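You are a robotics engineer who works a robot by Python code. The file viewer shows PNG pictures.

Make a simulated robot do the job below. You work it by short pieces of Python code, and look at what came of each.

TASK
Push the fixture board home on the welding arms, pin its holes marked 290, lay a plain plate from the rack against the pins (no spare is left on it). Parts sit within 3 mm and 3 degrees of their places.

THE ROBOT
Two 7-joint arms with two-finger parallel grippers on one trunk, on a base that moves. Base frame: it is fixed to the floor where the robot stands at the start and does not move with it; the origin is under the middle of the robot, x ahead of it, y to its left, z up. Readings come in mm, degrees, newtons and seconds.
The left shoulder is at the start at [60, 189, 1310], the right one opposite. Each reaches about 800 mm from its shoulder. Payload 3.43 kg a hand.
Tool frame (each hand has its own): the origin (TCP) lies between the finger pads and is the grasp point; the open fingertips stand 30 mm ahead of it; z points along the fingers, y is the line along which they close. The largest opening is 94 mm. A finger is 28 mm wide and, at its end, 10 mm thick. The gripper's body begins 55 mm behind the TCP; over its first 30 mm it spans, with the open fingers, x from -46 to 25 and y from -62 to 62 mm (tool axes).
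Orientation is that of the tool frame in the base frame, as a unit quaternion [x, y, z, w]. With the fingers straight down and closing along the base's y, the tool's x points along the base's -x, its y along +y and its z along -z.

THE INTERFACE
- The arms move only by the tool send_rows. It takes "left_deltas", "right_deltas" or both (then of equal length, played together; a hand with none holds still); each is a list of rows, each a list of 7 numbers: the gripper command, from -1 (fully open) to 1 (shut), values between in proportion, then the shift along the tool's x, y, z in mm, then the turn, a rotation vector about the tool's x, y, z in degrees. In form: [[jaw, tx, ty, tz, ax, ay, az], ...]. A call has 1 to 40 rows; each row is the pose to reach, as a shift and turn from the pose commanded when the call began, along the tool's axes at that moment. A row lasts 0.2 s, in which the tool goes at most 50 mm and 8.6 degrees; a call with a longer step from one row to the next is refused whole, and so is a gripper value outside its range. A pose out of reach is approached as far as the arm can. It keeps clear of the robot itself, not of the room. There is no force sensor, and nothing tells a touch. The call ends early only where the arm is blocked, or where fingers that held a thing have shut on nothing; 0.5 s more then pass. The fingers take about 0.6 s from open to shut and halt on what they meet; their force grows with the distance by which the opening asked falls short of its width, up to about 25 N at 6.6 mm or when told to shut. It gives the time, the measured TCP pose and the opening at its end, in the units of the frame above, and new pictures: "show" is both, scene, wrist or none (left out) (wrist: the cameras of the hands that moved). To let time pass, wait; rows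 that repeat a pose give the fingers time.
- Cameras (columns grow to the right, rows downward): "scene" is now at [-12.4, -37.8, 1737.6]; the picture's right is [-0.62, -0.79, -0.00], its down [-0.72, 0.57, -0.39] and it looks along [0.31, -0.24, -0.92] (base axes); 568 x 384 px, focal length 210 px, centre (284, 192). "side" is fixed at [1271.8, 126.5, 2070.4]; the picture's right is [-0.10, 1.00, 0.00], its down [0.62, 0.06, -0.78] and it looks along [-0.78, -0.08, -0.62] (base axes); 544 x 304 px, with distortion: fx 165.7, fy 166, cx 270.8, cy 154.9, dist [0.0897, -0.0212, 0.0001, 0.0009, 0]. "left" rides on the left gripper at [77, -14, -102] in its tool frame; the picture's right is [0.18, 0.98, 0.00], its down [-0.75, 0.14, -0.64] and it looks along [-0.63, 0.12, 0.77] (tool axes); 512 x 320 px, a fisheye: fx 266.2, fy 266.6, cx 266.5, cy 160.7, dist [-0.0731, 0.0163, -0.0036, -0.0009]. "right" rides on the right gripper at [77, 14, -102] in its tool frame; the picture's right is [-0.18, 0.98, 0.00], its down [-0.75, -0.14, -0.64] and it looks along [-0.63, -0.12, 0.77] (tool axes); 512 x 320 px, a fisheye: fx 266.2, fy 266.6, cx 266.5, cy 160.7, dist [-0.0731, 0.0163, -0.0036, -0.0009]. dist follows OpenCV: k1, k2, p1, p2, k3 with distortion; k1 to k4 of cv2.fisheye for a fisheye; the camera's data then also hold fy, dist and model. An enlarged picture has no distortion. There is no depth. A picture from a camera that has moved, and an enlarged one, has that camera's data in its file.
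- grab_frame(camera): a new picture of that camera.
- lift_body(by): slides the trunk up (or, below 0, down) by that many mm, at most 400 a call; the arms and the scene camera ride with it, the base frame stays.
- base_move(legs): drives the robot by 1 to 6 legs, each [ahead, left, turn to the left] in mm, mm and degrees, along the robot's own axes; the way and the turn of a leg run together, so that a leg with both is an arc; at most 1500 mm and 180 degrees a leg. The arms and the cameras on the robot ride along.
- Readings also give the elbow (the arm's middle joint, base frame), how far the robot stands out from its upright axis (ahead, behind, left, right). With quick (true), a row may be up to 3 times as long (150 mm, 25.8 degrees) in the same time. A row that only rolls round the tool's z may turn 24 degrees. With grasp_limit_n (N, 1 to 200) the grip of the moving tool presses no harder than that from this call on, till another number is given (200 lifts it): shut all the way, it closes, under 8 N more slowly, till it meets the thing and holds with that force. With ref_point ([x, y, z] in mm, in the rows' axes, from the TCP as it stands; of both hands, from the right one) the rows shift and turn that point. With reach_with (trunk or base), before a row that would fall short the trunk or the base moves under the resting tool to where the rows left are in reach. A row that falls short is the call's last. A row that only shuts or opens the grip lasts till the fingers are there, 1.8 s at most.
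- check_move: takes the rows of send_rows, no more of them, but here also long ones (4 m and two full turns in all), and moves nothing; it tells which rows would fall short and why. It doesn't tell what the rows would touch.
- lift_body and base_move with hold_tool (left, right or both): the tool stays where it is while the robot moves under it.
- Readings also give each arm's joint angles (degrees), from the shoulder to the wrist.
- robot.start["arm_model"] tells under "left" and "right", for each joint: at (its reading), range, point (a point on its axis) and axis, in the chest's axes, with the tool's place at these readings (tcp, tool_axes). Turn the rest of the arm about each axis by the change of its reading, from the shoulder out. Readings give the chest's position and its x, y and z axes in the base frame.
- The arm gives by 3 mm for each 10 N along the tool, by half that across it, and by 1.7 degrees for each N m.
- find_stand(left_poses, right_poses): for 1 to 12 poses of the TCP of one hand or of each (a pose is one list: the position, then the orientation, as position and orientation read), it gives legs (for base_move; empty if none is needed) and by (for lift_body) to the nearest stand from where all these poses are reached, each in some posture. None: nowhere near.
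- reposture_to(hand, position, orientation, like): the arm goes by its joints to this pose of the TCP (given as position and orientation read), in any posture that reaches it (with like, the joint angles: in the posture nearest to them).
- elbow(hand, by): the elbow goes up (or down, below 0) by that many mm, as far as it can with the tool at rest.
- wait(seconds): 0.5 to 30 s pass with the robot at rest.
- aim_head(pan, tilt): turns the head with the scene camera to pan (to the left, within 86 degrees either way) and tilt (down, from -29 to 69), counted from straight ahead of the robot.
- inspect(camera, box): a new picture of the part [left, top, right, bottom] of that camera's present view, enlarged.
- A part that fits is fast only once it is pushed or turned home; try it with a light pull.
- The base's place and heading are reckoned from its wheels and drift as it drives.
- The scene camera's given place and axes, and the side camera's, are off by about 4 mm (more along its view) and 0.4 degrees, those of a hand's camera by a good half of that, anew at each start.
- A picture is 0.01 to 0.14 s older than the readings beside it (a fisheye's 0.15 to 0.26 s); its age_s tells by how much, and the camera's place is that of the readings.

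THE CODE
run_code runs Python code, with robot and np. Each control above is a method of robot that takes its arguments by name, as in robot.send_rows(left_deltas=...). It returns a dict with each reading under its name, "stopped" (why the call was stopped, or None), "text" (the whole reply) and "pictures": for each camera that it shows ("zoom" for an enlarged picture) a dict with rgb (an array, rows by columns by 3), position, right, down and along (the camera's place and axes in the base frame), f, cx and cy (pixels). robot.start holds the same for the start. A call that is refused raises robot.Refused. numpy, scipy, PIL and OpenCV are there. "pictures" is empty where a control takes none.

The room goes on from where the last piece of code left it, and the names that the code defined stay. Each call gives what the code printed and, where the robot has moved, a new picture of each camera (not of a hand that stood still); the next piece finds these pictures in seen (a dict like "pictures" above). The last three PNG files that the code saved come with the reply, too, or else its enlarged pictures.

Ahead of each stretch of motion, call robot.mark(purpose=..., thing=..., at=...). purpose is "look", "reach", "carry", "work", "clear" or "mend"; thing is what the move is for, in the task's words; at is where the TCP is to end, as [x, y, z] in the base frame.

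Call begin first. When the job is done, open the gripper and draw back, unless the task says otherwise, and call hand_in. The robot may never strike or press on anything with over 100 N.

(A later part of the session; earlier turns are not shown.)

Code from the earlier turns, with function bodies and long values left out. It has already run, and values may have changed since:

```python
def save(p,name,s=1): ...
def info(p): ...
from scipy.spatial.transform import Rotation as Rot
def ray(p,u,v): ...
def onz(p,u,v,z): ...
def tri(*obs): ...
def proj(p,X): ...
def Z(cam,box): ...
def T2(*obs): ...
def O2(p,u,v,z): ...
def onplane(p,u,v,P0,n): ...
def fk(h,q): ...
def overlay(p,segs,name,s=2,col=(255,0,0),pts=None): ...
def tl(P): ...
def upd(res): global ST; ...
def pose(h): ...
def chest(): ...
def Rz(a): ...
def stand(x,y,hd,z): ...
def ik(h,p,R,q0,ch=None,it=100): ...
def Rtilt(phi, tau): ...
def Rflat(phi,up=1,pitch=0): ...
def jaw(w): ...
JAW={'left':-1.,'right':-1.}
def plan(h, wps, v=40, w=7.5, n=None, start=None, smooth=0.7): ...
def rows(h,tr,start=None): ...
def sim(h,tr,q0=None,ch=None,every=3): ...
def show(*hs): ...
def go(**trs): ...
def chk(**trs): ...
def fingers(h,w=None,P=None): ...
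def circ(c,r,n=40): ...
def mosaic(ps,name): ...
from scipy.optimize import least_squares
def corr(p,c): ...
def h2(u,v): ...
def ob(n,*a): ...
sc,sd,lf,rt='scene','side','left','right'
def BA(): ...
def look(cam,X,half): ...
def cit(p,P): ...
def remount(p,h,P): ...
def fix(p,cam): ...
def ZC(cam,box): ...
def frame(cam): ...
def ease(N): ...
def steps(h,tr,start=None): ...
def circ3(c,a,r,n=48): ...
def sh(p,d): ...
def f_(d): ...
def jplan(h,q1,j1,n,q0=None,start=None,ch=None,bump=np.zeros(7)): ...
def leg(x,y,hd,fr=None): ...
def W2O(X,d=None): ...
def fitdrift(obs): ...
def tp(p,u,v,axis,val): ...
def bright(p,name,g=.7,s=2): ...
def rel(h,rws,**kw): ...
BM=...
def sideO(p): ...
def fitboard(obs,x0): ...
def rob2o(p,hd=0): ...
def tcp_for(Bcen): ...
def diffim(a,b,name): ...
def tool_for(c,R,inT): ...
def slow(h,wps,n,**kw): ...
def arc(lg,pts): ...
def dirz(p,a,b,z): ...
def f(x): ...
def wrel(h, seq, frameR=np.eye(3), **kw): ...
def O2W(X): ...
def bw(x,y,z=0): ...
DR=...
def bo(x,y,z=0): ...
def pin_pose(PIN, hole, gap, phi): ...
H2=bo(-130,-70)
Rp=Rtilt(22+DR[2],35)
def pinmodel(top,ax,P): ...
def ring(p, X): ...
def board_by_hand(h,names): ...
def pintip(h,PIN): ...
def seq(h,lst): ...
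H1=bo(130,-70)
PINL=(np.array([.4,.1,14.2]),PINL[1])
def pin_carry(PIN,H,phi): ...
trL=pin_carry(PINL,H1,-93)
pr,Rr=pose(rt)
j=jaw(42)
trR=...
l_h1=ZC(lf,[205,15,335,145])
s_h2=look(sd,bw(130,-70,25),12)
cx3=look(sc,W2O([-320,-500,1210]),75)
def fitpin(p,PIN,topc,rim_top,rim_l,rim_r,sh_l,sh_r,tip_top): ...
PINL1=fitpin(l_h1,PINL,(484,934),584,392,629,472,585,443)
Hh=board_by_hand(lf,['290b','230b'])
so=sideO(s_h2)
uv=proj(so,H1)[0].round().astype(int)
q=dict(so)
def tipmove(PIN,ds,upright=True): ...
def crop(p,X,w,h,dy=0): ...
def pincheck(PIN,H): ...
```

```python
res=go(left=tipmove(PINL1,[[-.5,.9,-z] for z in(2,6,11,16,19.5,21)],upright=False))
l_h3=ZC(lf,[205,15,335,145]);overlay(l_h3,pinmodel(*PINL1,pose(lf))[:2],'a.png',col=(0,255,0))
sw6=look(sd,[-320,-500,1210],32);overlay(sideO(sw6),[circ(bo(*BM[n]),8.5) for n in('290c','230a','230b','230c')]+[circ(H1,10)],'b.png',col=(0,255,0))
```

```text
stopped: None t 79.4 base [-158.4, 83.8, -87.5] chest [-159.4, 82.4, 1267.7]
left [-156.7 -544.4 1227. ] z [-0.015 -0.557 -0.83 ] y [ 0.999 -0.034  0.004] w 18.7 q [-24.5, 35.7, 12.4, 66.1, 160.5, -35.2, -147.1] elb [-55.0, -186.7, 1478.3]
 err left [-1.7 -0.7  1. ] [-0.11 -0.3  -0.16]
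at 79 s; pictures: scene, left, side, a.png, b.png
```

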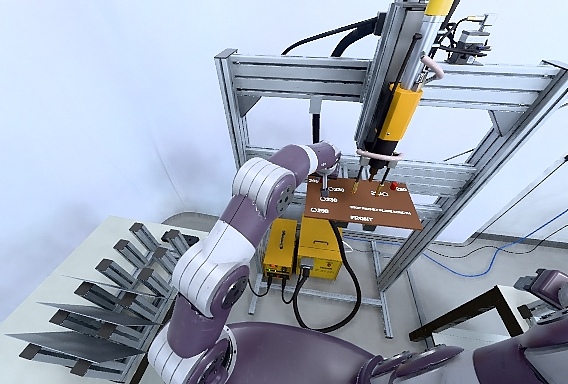

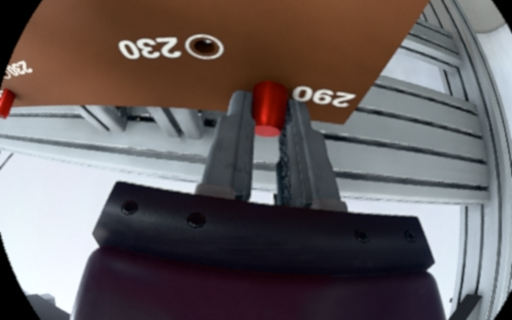

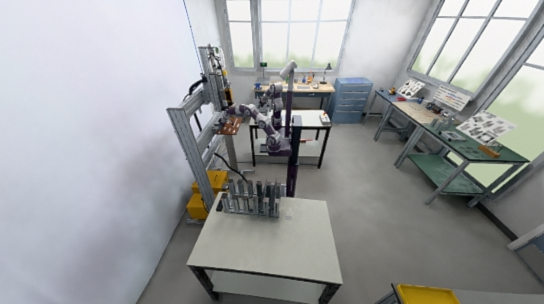

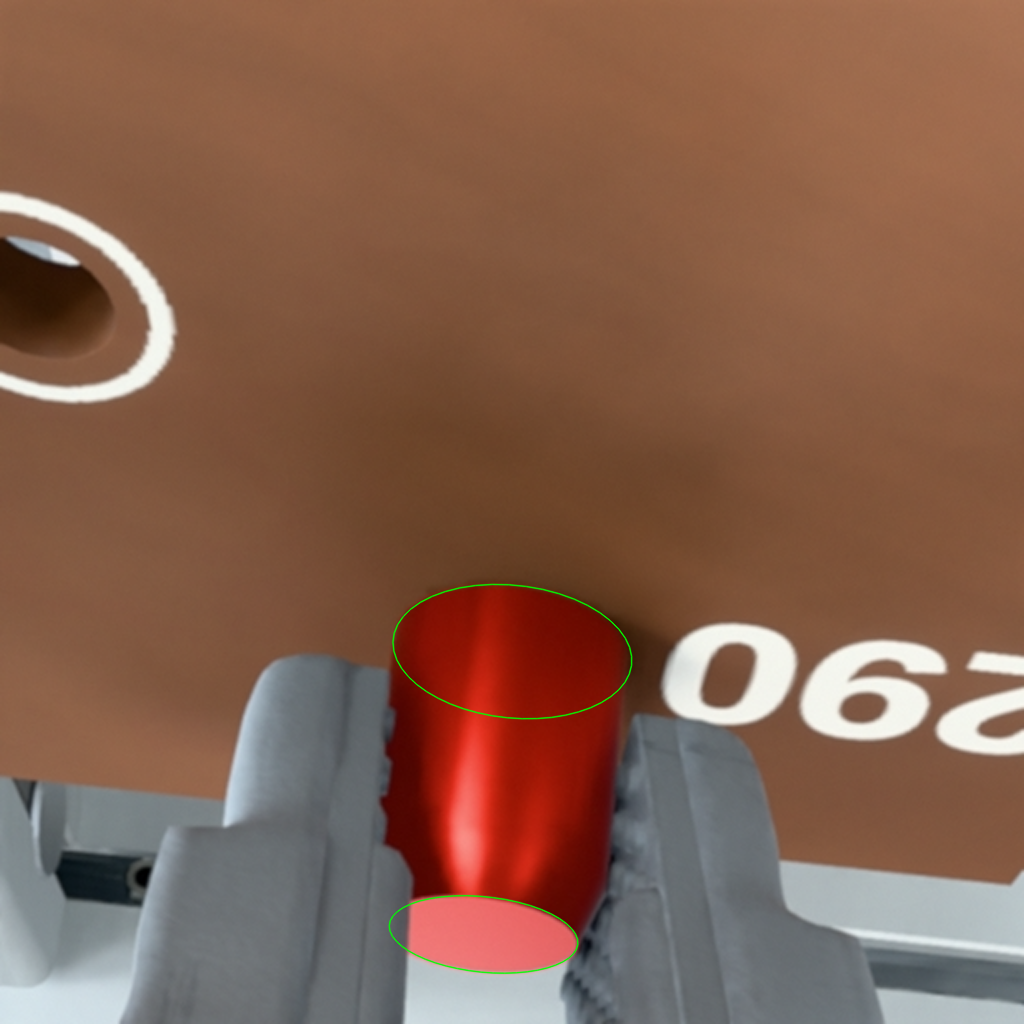

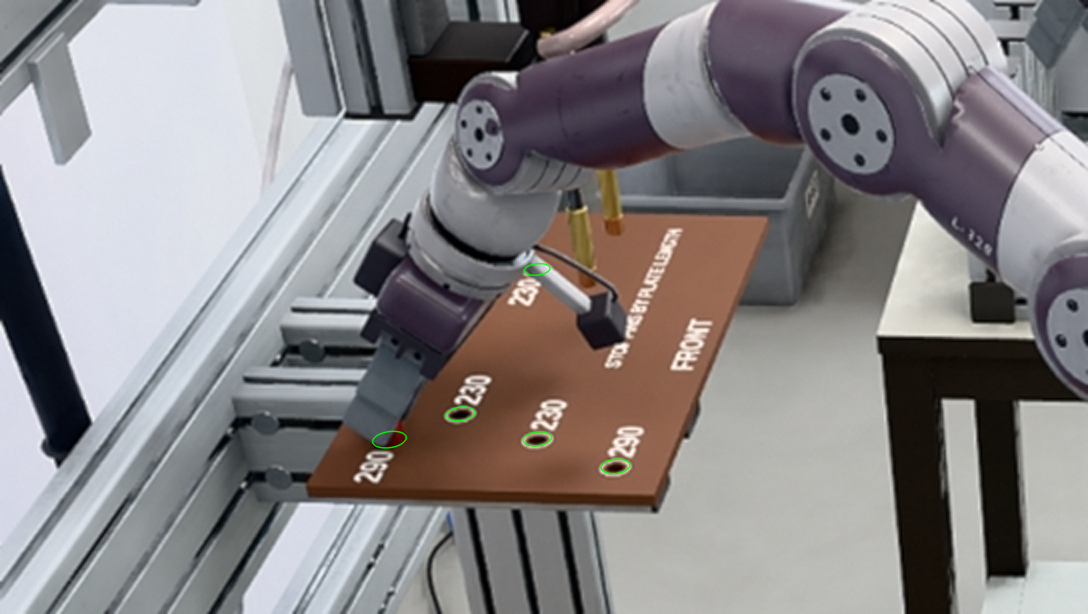

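```python
pl_,Rl_=pose(lf);j=jaw(42);JAW[lf]=j
pin2=np.array([457.5,-368.3,895.8]);g=pin2-Rp[:,2]*15.3;pre=g-Rp[:,2]*25
trL=[(pl_,Rl_,j)]+plan(lf,[(pl_-Rl_[:,2]*42,Rz(3)@Rl_,j),([20,-470,1270],Rtilt(-55,35),j),([310,-425,1105],Rtilt(5,35),j),(pre-Rp[:,2]*30,Rp,j),(pre,Rp,j)],smooth=.5,v=46,w=8)
print(steps(lf,trL));sim(lf,trL,every=2);chk(left=trL)
robot.mark(purpose='reach',thing='pin',at=g.round().tolist())
res=go(left=trL)
l_p4=look(lf,pin2-[0,0,10],65);overlay(l_p4,fingers(lf)+[circ(pin2,7.5),circ(pin2-[0,0,25.5],10)],'a.png',col=(0,255,0))
cx4=look(sc,W2O([-320,-500,1210]),75);overlay(cx4,[circ(H+[0,0,25.5],7.5) for H in(H1,H2)]+[circ(bo(*BM[n]),8.5) for n in('290c','230a','230b','230c')],'b.png',col=(0,255,0))
```

```text
(20, np.float64(45.4), np.float64(7.9))
0 [-157. -544. 1227.] [ -25.   37.   12.   65.  161.  -36. -147.] err 0.0 elb [ -56. -187. 1475.] wr [-154. -430. 1397.]
2 [-131. -515. 1262.] [ -25.   28.   14.   72.  155.  -39. -137.] err 0.0 elb [ -44. -157. 1505.] wr [-143. -400. 1432.]
4 [ -51. -490. 1267.] [ -20.   19.   17.   80.  147.  -40. -120.] err 0.0 elb [ -18. -136. 1525.] wr [ -94. -382. 1436.]
6 [  30. -469. 1262.] [ -13.   15.   20.   84.  141.  -42. -108.] err 0.0 elb [   4. -126. 1531.] wr [ -41. -375. 1430.]
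8 [ 107. -457. 1221.] [ -5.  17.  24.  84. 136. -43. -94.] err 0.0 elb [  24. -145. 1516.] wr [  13. -386. 1388.]
10 [ 183. -445. 1177.] [  3.  23.  27.  80. 132. -44. -83.] err 0.0 elb [  52. -173. 1491.] wr [  74. -402. 1345.]
12 [ 260. -433. 1134.] [ 11.  33.  26.  72. 132. -47. -76.] err 0.0 elb [  89. -201. 1453.] wr [ 143. -422. 1302.]
14 [ 328. -418. 1080.] [ 18.  45.  24.  62. 133. -50. -72.] err 0.0 elb [ 131. -224. 1402.] wr [ 211. -434. 1248.]
16 [ 380. -399. 1009.] [ 24.  60.  22.  51. 133. -51. -68.] err 0.0 elb [ 168. -235. 1336.] wr [ 268. -433. 1177.]
18 [ 427. -382.  944.] [ 29.  78.  15.  37. 135. -53. -70.] err 0.0 elb [ 197. -233. 1260.] wr [ 318. -428. 1112.]
19 [ 436. -378.  929.] [ 30.  82.  13.  34. 135. -54. -71.] err 0.0 elb [ 203. -230. 1241.] wr [ 328. -424. 1097.]
every row is in reach
stopped: None t 84.7 base [-158.4, 83.8, -87.5] chest [-156.5, 81.8, 1267.4]
left [ 434.7 -370.3  928.2] z [ 0.527  0.235 -0.817] y [-0.402  0.916  0.004] w 41.6 q [30.6, 79.4, 13.5, 39.5, 133.5, -51.8, -68.3] elb [205.0, -233.6, 1252.2]
 err left [-1.6  7.2 -0.6] [ 0.31 -0.14  0.2 ]
at 85 s; pictures: scene, left, side, a.png, b.png
```

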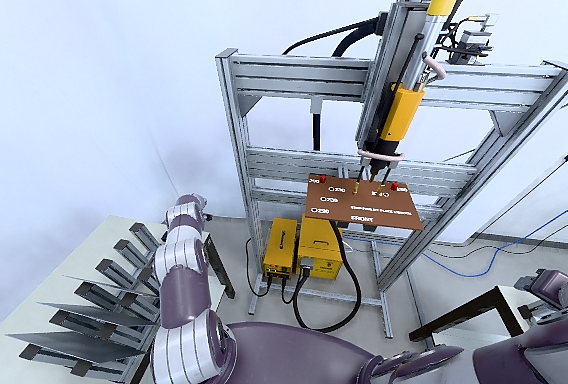

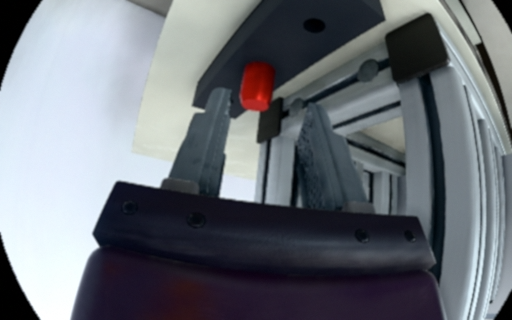

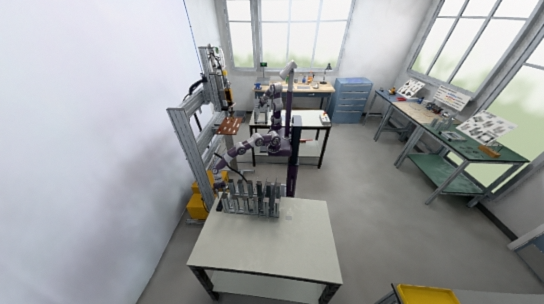

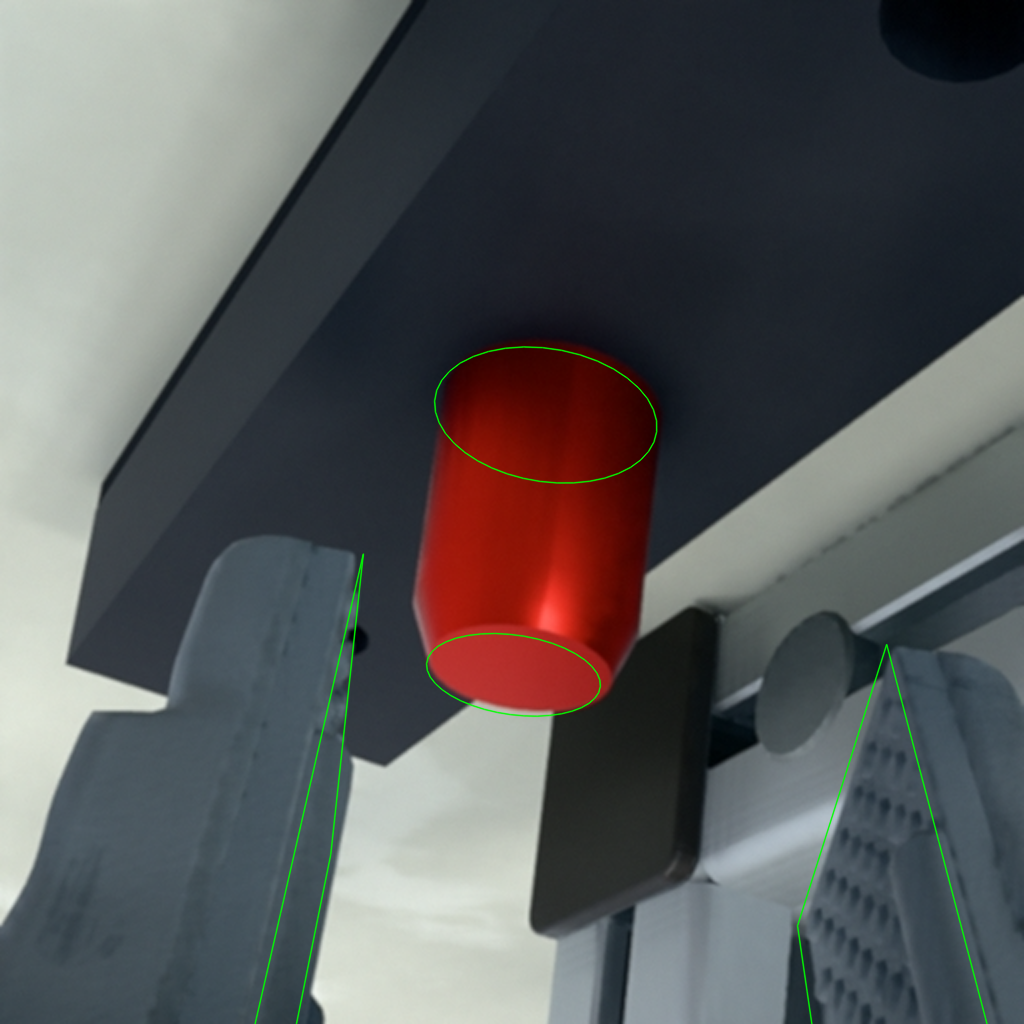

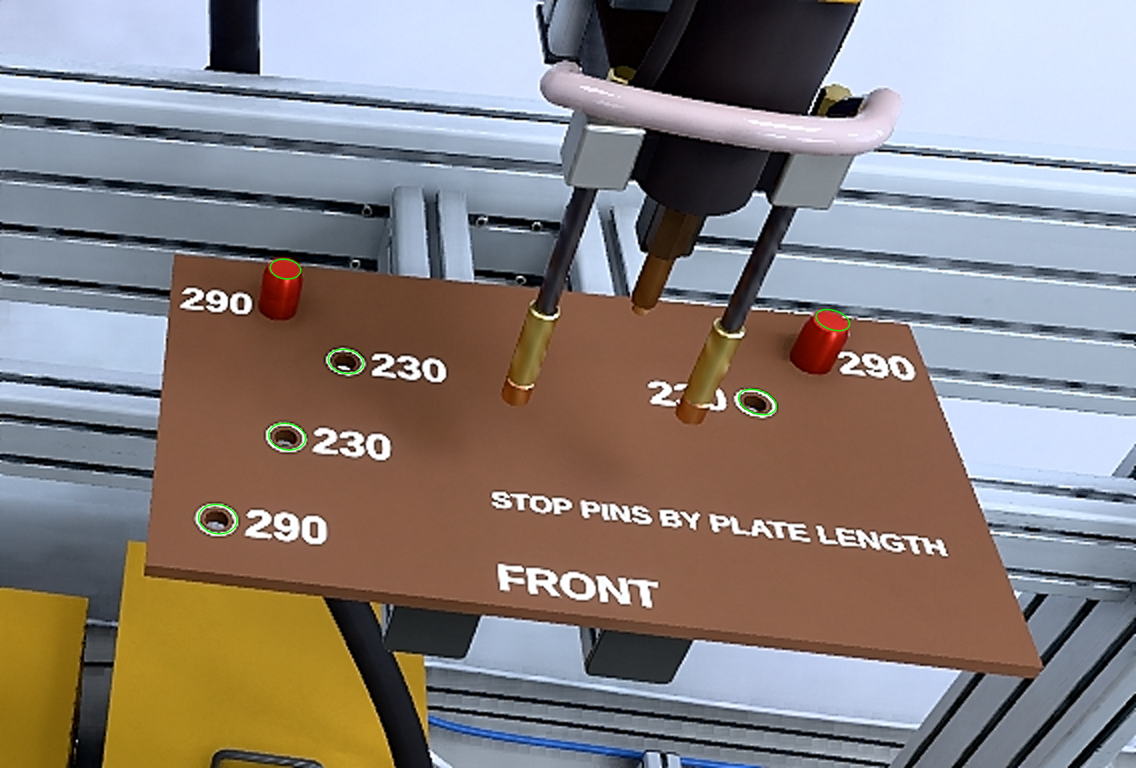

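```python
pm=O2(l_p4,520,668,895.8);pl_,Rl_=pose(lf);g=pm-Rl_[:,2]*15.3;print(pm,g-pl_)
trL=[(g-Rl_[:,2]*14,Rl_,jaw(40)),(g-Rl_[:,2]*3,Rl_,jaw(34)),(g,Rl_,jaw(30)),(g,Rl_,1.)]
res=go(left=trL)
PL3=pose(lf);l_p5=ZC(lf,[205,15,335,145]);overlay(l_p5,[circ(pm,7.5),circ(pm-[0,0,25.5],10)],'a.png',col=(0,255,0))
PINL2=(PL3[1].T@(pm-PL3[0]),PL3[1].T@[0,0,-1.]);print(PINL2)
H3=bo(155,75);trL=pin_carry((np.array([0,.1,15.3]),PINL2[1]),H3,-85);print(steps(lf,trL));sim(lf,trL);chk(left=trL)
```

```text
[ 455.8 -368.6  895.8] [ 13.03297035  -1.89260727 -19.9057531 ]
stopped: None t 86.1 base [-158.4, 83.8, -87.5] chest [-156.7, 82.2, 1267.4]
left [ 448.1 -373.7  909.1] z [ 0.522  0.24  -0.818] y [-0.405  0.914  0.01 ] w 19.0 q [31.7, 89.5, 6.8, 31.5, 136.0, -54.8, -73.4] elb [212.5, -230.8, 1216.6]
 err left [ 0.4 -1.5  0.8] [0.24 0.27 0.22]
(array([ 0.20547513,  1.41223148, 16.12927098]), array([ 0.57496574, -0.00977566,  0.81811908]))
(22, np.float64(42.7), np.float64(7.3))
0 [ 448. -374.  914.] [ 31.  89.   7.  32. 136. -55. -73.] err 0.0 elb [ 210. -228. 1221.] wr [ 341. -423. 1082.]
3 [ 438. -378.  959.] [ 30.  77.  12.  40. 135. -54. -71.] err 0.0 elb [ 206. -232. 1272.] wr [ 331. -426. 1127.]
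6 [ 356. -403. 1051.] [ 22.  50.  23.  62. 131. -48. -69.] err 0.0 elb [ 152. -227. 1385.] wr [ 240. -424. 1219.]
9 [ 259. -425. 1131.] [ 11.  31.  26.  78. 129. -42. -76.] err 0.0 elb [  91. -194. 1463.] wr [ 143. -405. 1299.]
12 [ 156. -423. 1201.] [  0.  14.  25.  91. 130. -38. -87.] err 0.0 elb [  44. -136. 1521.] wr [  56. -362. 1369.]
15 [  51. -416. 1268.] [ -11.    5.   20.   98.  139.  -38. -106.] err 0.0 elb [  19.  -79. 1555.] wr [ -19. -322. 1436.]
18 [ -66. -401. 1288.] [ -25.    3.   18.  100.  143.  -37. -116.] err 0.0 elb [  -1.  -57. 1563.] wr [ -99. -288. 1456.]
21 [-145. -397. 1254.] [ -35.    8.   20.   97.  139.  -34. -111.] err 0.0 elb [ -32.  -75. 1549.] wr [-160. -280. 1422.]
every row is in reach
at 86 s; pictures: scene, left, side, a.png
```

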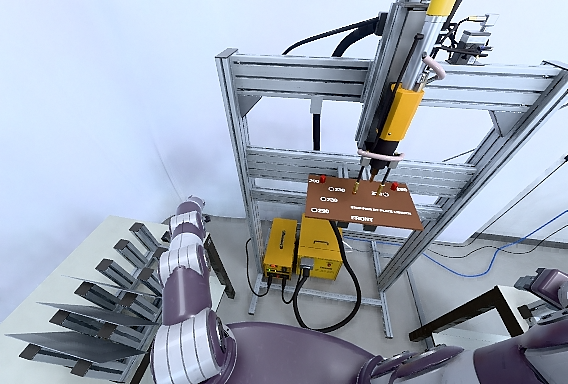

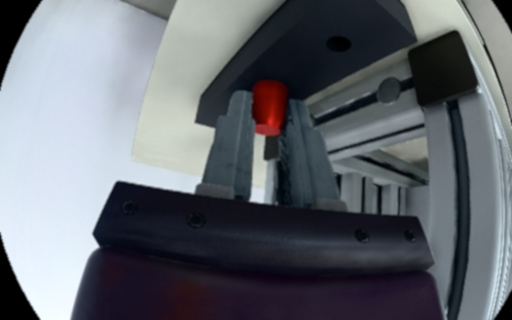

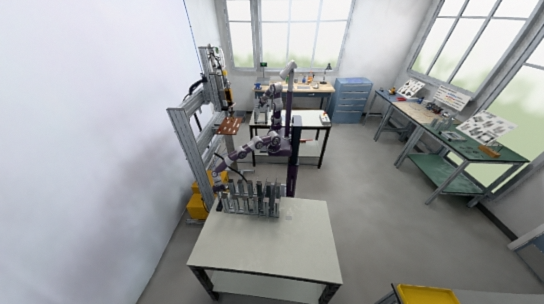

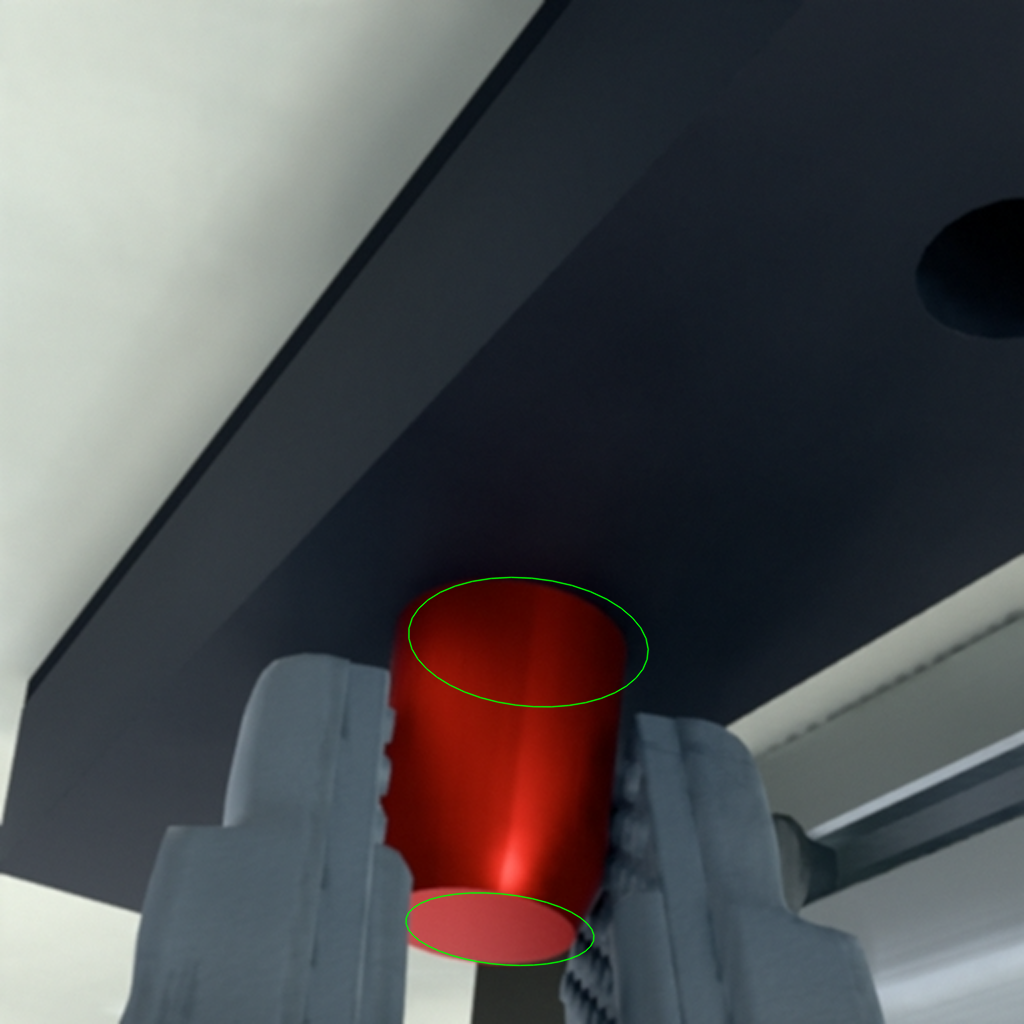

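```python
PINL2=(np.array([.2,.1,15.8]),PINL2[1])
trL=pin_carry(PINL2,H3+[0,0,3],-85)
robot.mark(purpose='carry',thing='pin',at=(trL[-1][0]-[0,0,31]).round().tolist())
res=go(left=trL)
l_h4=pincheck(PINL2,H3)
cx5=look(sc,H3+[0,0,20],30);overlay(cx5,pinmodel(*PINL2,pose(lf))+[circ(H3,8.5)],'c.png',col=(0,255,0))
print(H3-pintip(lf,PINL2))
```

```text
stopped: None t 91.7 base [-158.4, 83.8, -87.5] chest [-160.1, 81.7, 1267.5]
left [-143.8 -392.5 1257.7] z [ 0.073 -0.574 -0.816] y [0.994 0.109 0.013] w 19.0 q [-34.6, 6.3, 20.2, 98.4, 138.3, -33.6, -110.8] elb [-30.1, -71.0, 1552.0]
 err left [ 1.7  3.9 -0.3] [-0.22 -0.19 -0.21]
ring 224 8.399999999999999 [array([-2.84, 10.67,  0.  ]), array([-2.3 ,  8.23, -2.  ]), array([-1.75,  5.8 , -4.  ]), array([-0.65,  0.93, -8.  ])]
[ -1.81254488  -3.66277533 -11.7751832 ]
at 92 s; pictures: scene, left, side, a.png, b.png, c.png
```

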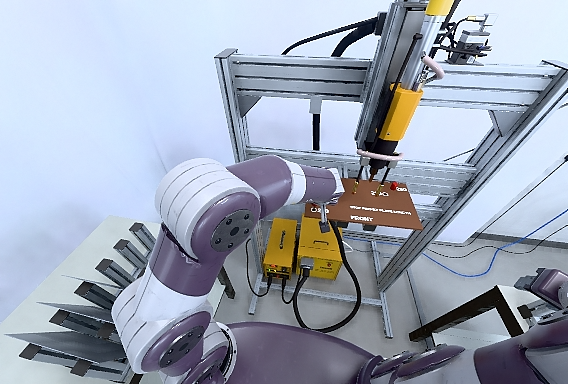

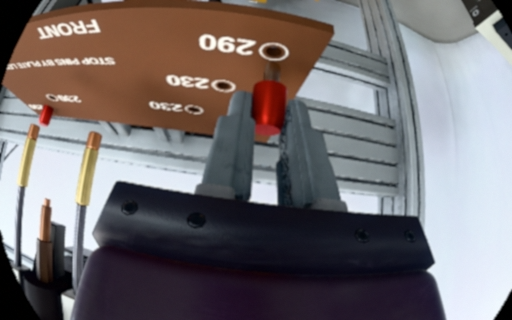

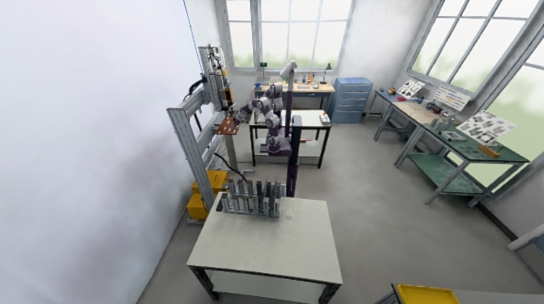

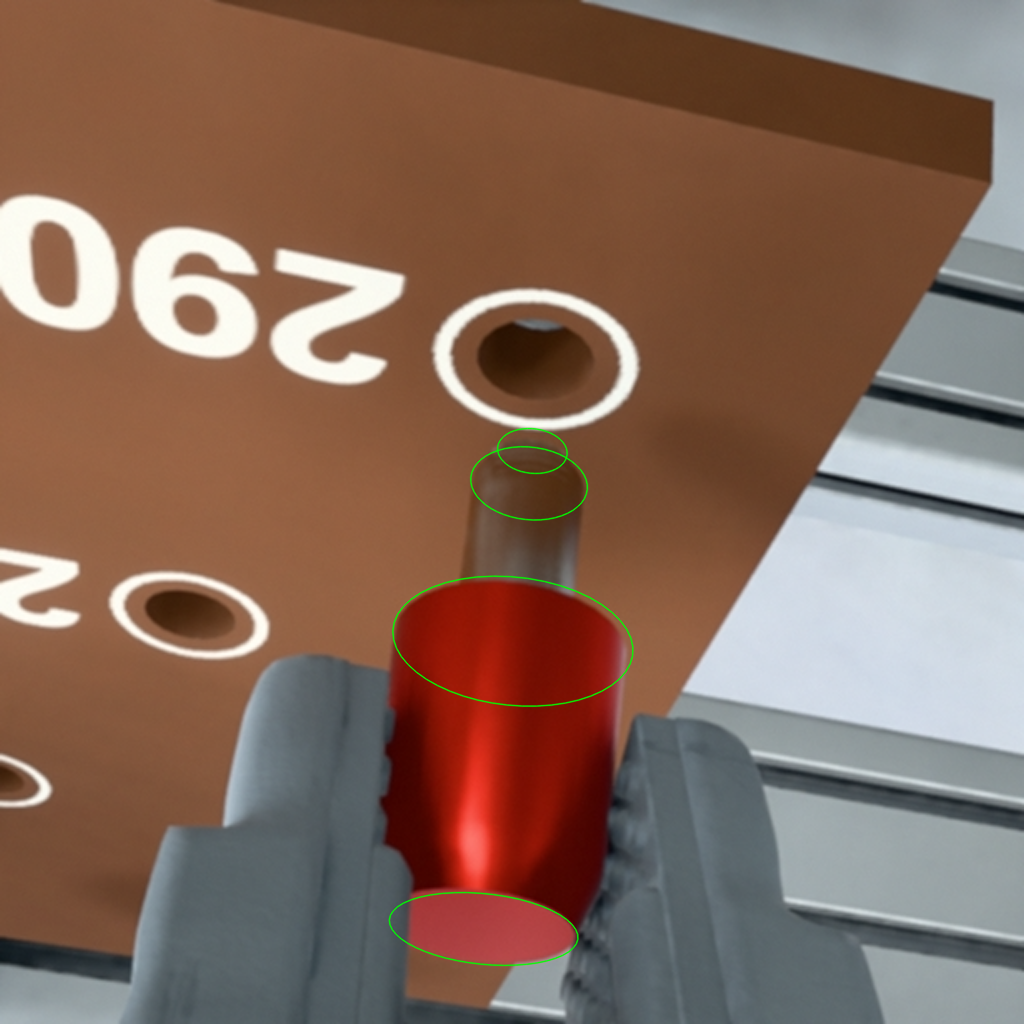

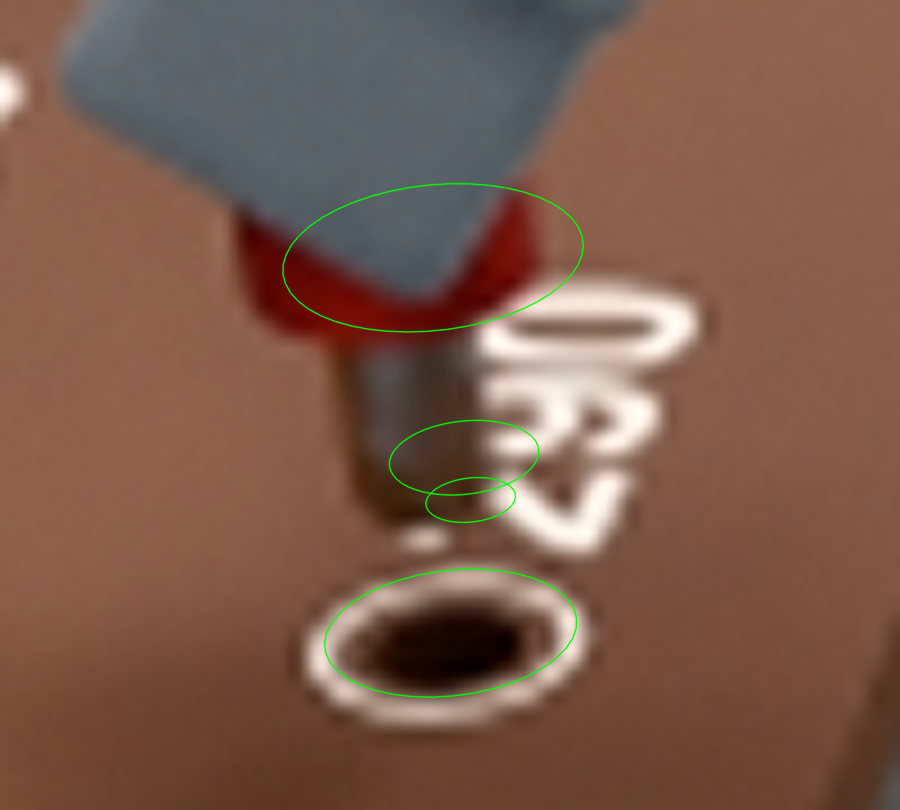

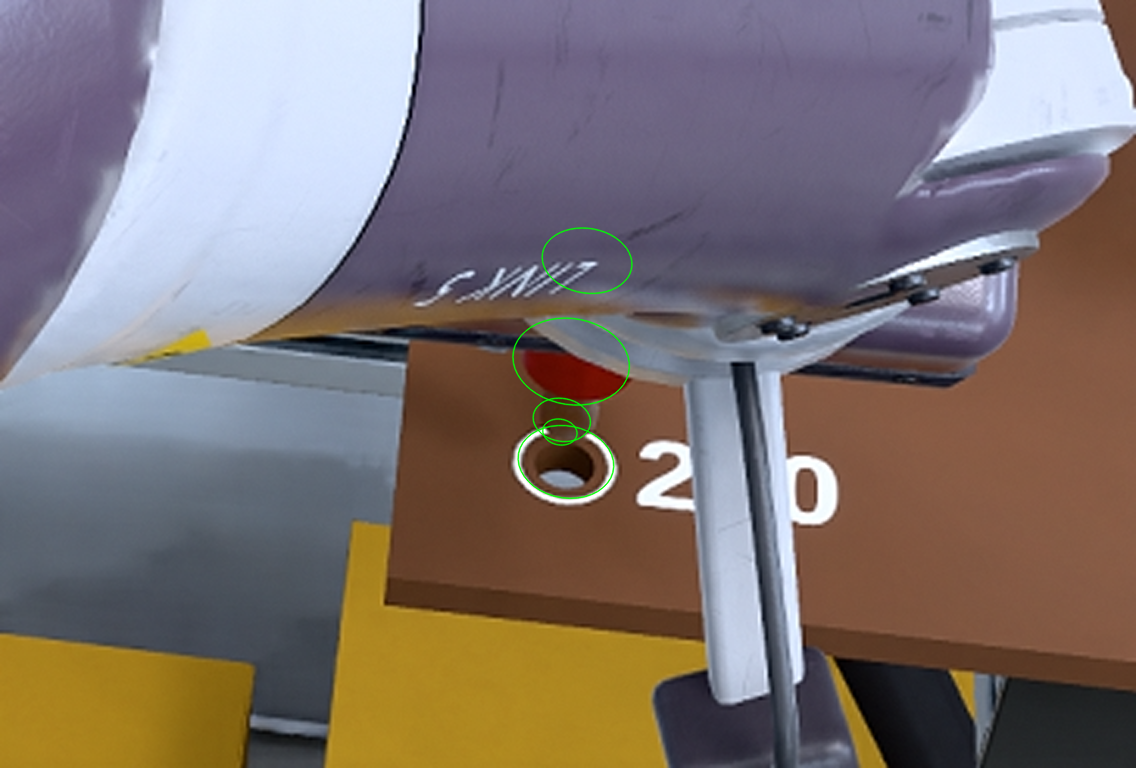

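```python
PINL2=(np.array([.2,-.15,15.8]),PINL2[1])
Hh=board_by_hand(lf,['290c','230c','230b','230a']);d=Hh-pintip(lf,PINL2);print(d)
d=(d+[.1,-1.4,-9.9])/2;print(d)
res=go(left=tipmove(PINL2,[[d[0],d[1],z] for z in(-3.5,-8.5,d[2]-1.5)]))
l_h5=pincheck(PINL2,H3)
```

```text
290c [2.2 0.  0. ] 228 8.4
230c [2.3 0.8 0. ] 229 8.4
230b [2.  1.3 0. ] 218 8.4
230a [4.3 2.3 0. ] 161 8.3
shift [ 2.39 -0.93 -0.77  0.06 -0.05 -0.13] sd [0.21 0.85 0.69 0.19 0.12 0.15] res [-0.2 -0.1 -0.3  0.3  1.1  0.2 -0.1 -0.   0.3 -0.2 -0.5  0.8 -0.3 -0.3]
[  0.82594442  -4.56661527 -12.54403778]
[  0.46297221  -2.98330763 -11.22201889]
stopped: None t 92.9 base [-158.4, 83.8, -87.5] chest [-159.9, 82.1, 1267.6]
left [-144.6 -396.9 1246.4] z [ 0.075 -0.57  -0.818] y [0.994 0.111 0.014] w 19.0 q [-34.4, 7.5, 21.2, 98.1, 136.8, -32.2, -109.1] elb [-33.3, -74.7, 1545.2]
 err left [-1.5 -1.2  1.4] [ 0.03 -0.23  0.1 ]
ring 188 8.399999999999999 [array([ 0.55, -0.13,  0.  ]), array([ 1.17, -2.76, -2.  ]), array([ 1.78, -5.4 , -4.  ]), array([  3.02, -10.67,  -8.  ])]
at 93 s; pictures: scene, left, side, a.png, b.png
```

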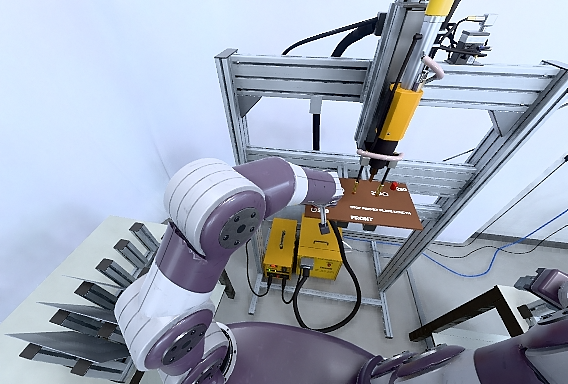

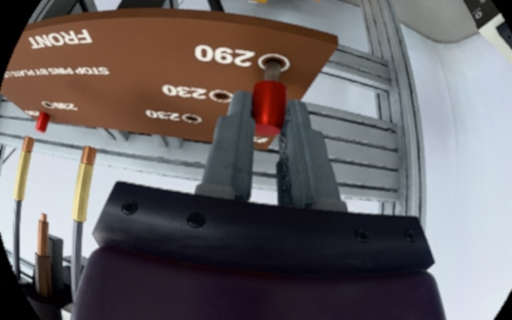

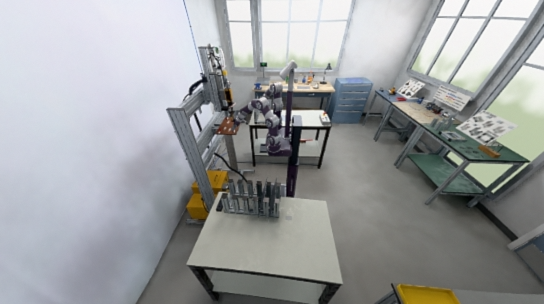

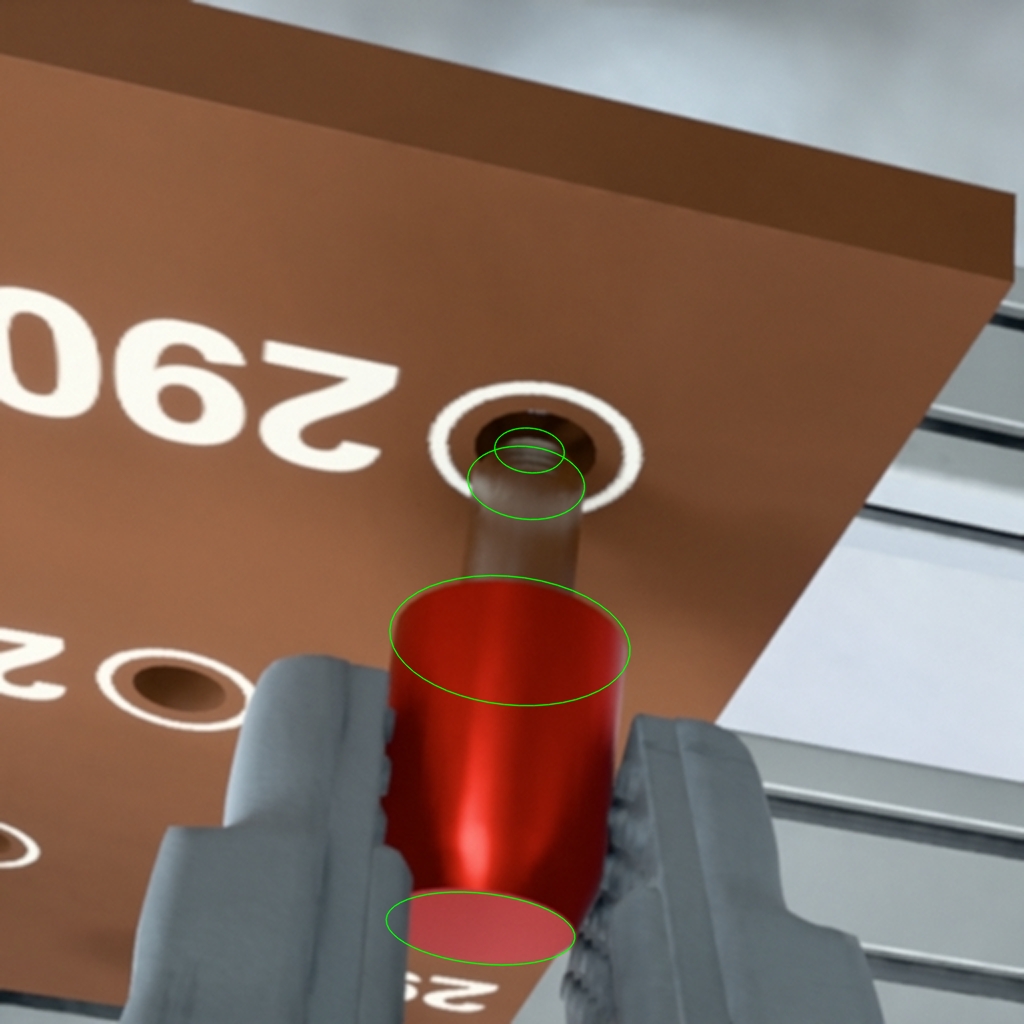

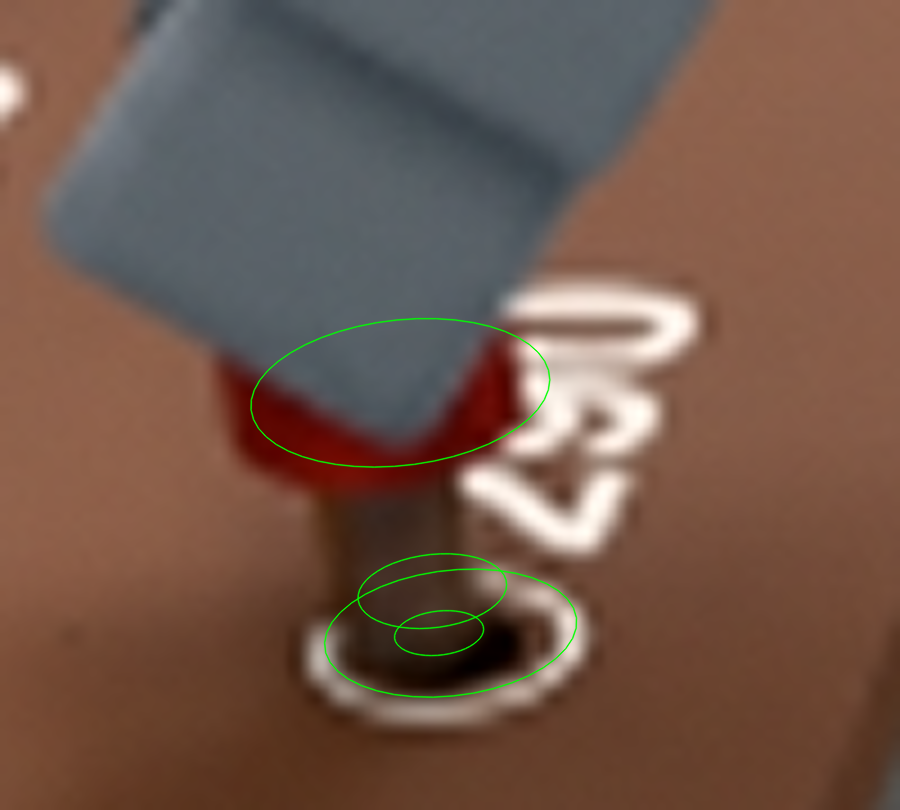

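```python
res=go(left=tipmove(PINL2,[[.1,1.9,-z] for z in(1,5,10,14.5,17.2,18.3)],upright=False))
l_h6=ZC(lf,[205,15,335,145]);overlay(l_h6,pinmodel(*PINL2,pose(lf))[:2],'a.png',col=(0,255,0))
sw7=look(sd,[-320,-500,1210],32);overlay(sideO(sw7),[circ(bo(*BM[n]),8.5) for n in('230a','230b','230c')]+[circ(H3,10)],'b.png',col=(0,255,0))
cr=ZC(sc,[0,220,170,384]);save(cr,'c.png',2)
```

```text
stopped: None t 94.3 base [-158.4, 83.8, -87.5] chest [-157.7, 82.7, 1267.6]
left [-145.3 -396.6 1227.7] z [ 0.074 -0.573 -0.816] y [0.994 0.111 0.012] w 19.0 q [-34.6, 7.9, 23.6, 98.4, 132.8, -30.1, -104.2] elb [-36.8, -80.8, 1543.0]
 err left [-0.8 -1.6 -0.4] [-0.24  0.06 -0.03]
at 94 s; pictures: scene, left, side, a.png, b.png, c.png
```

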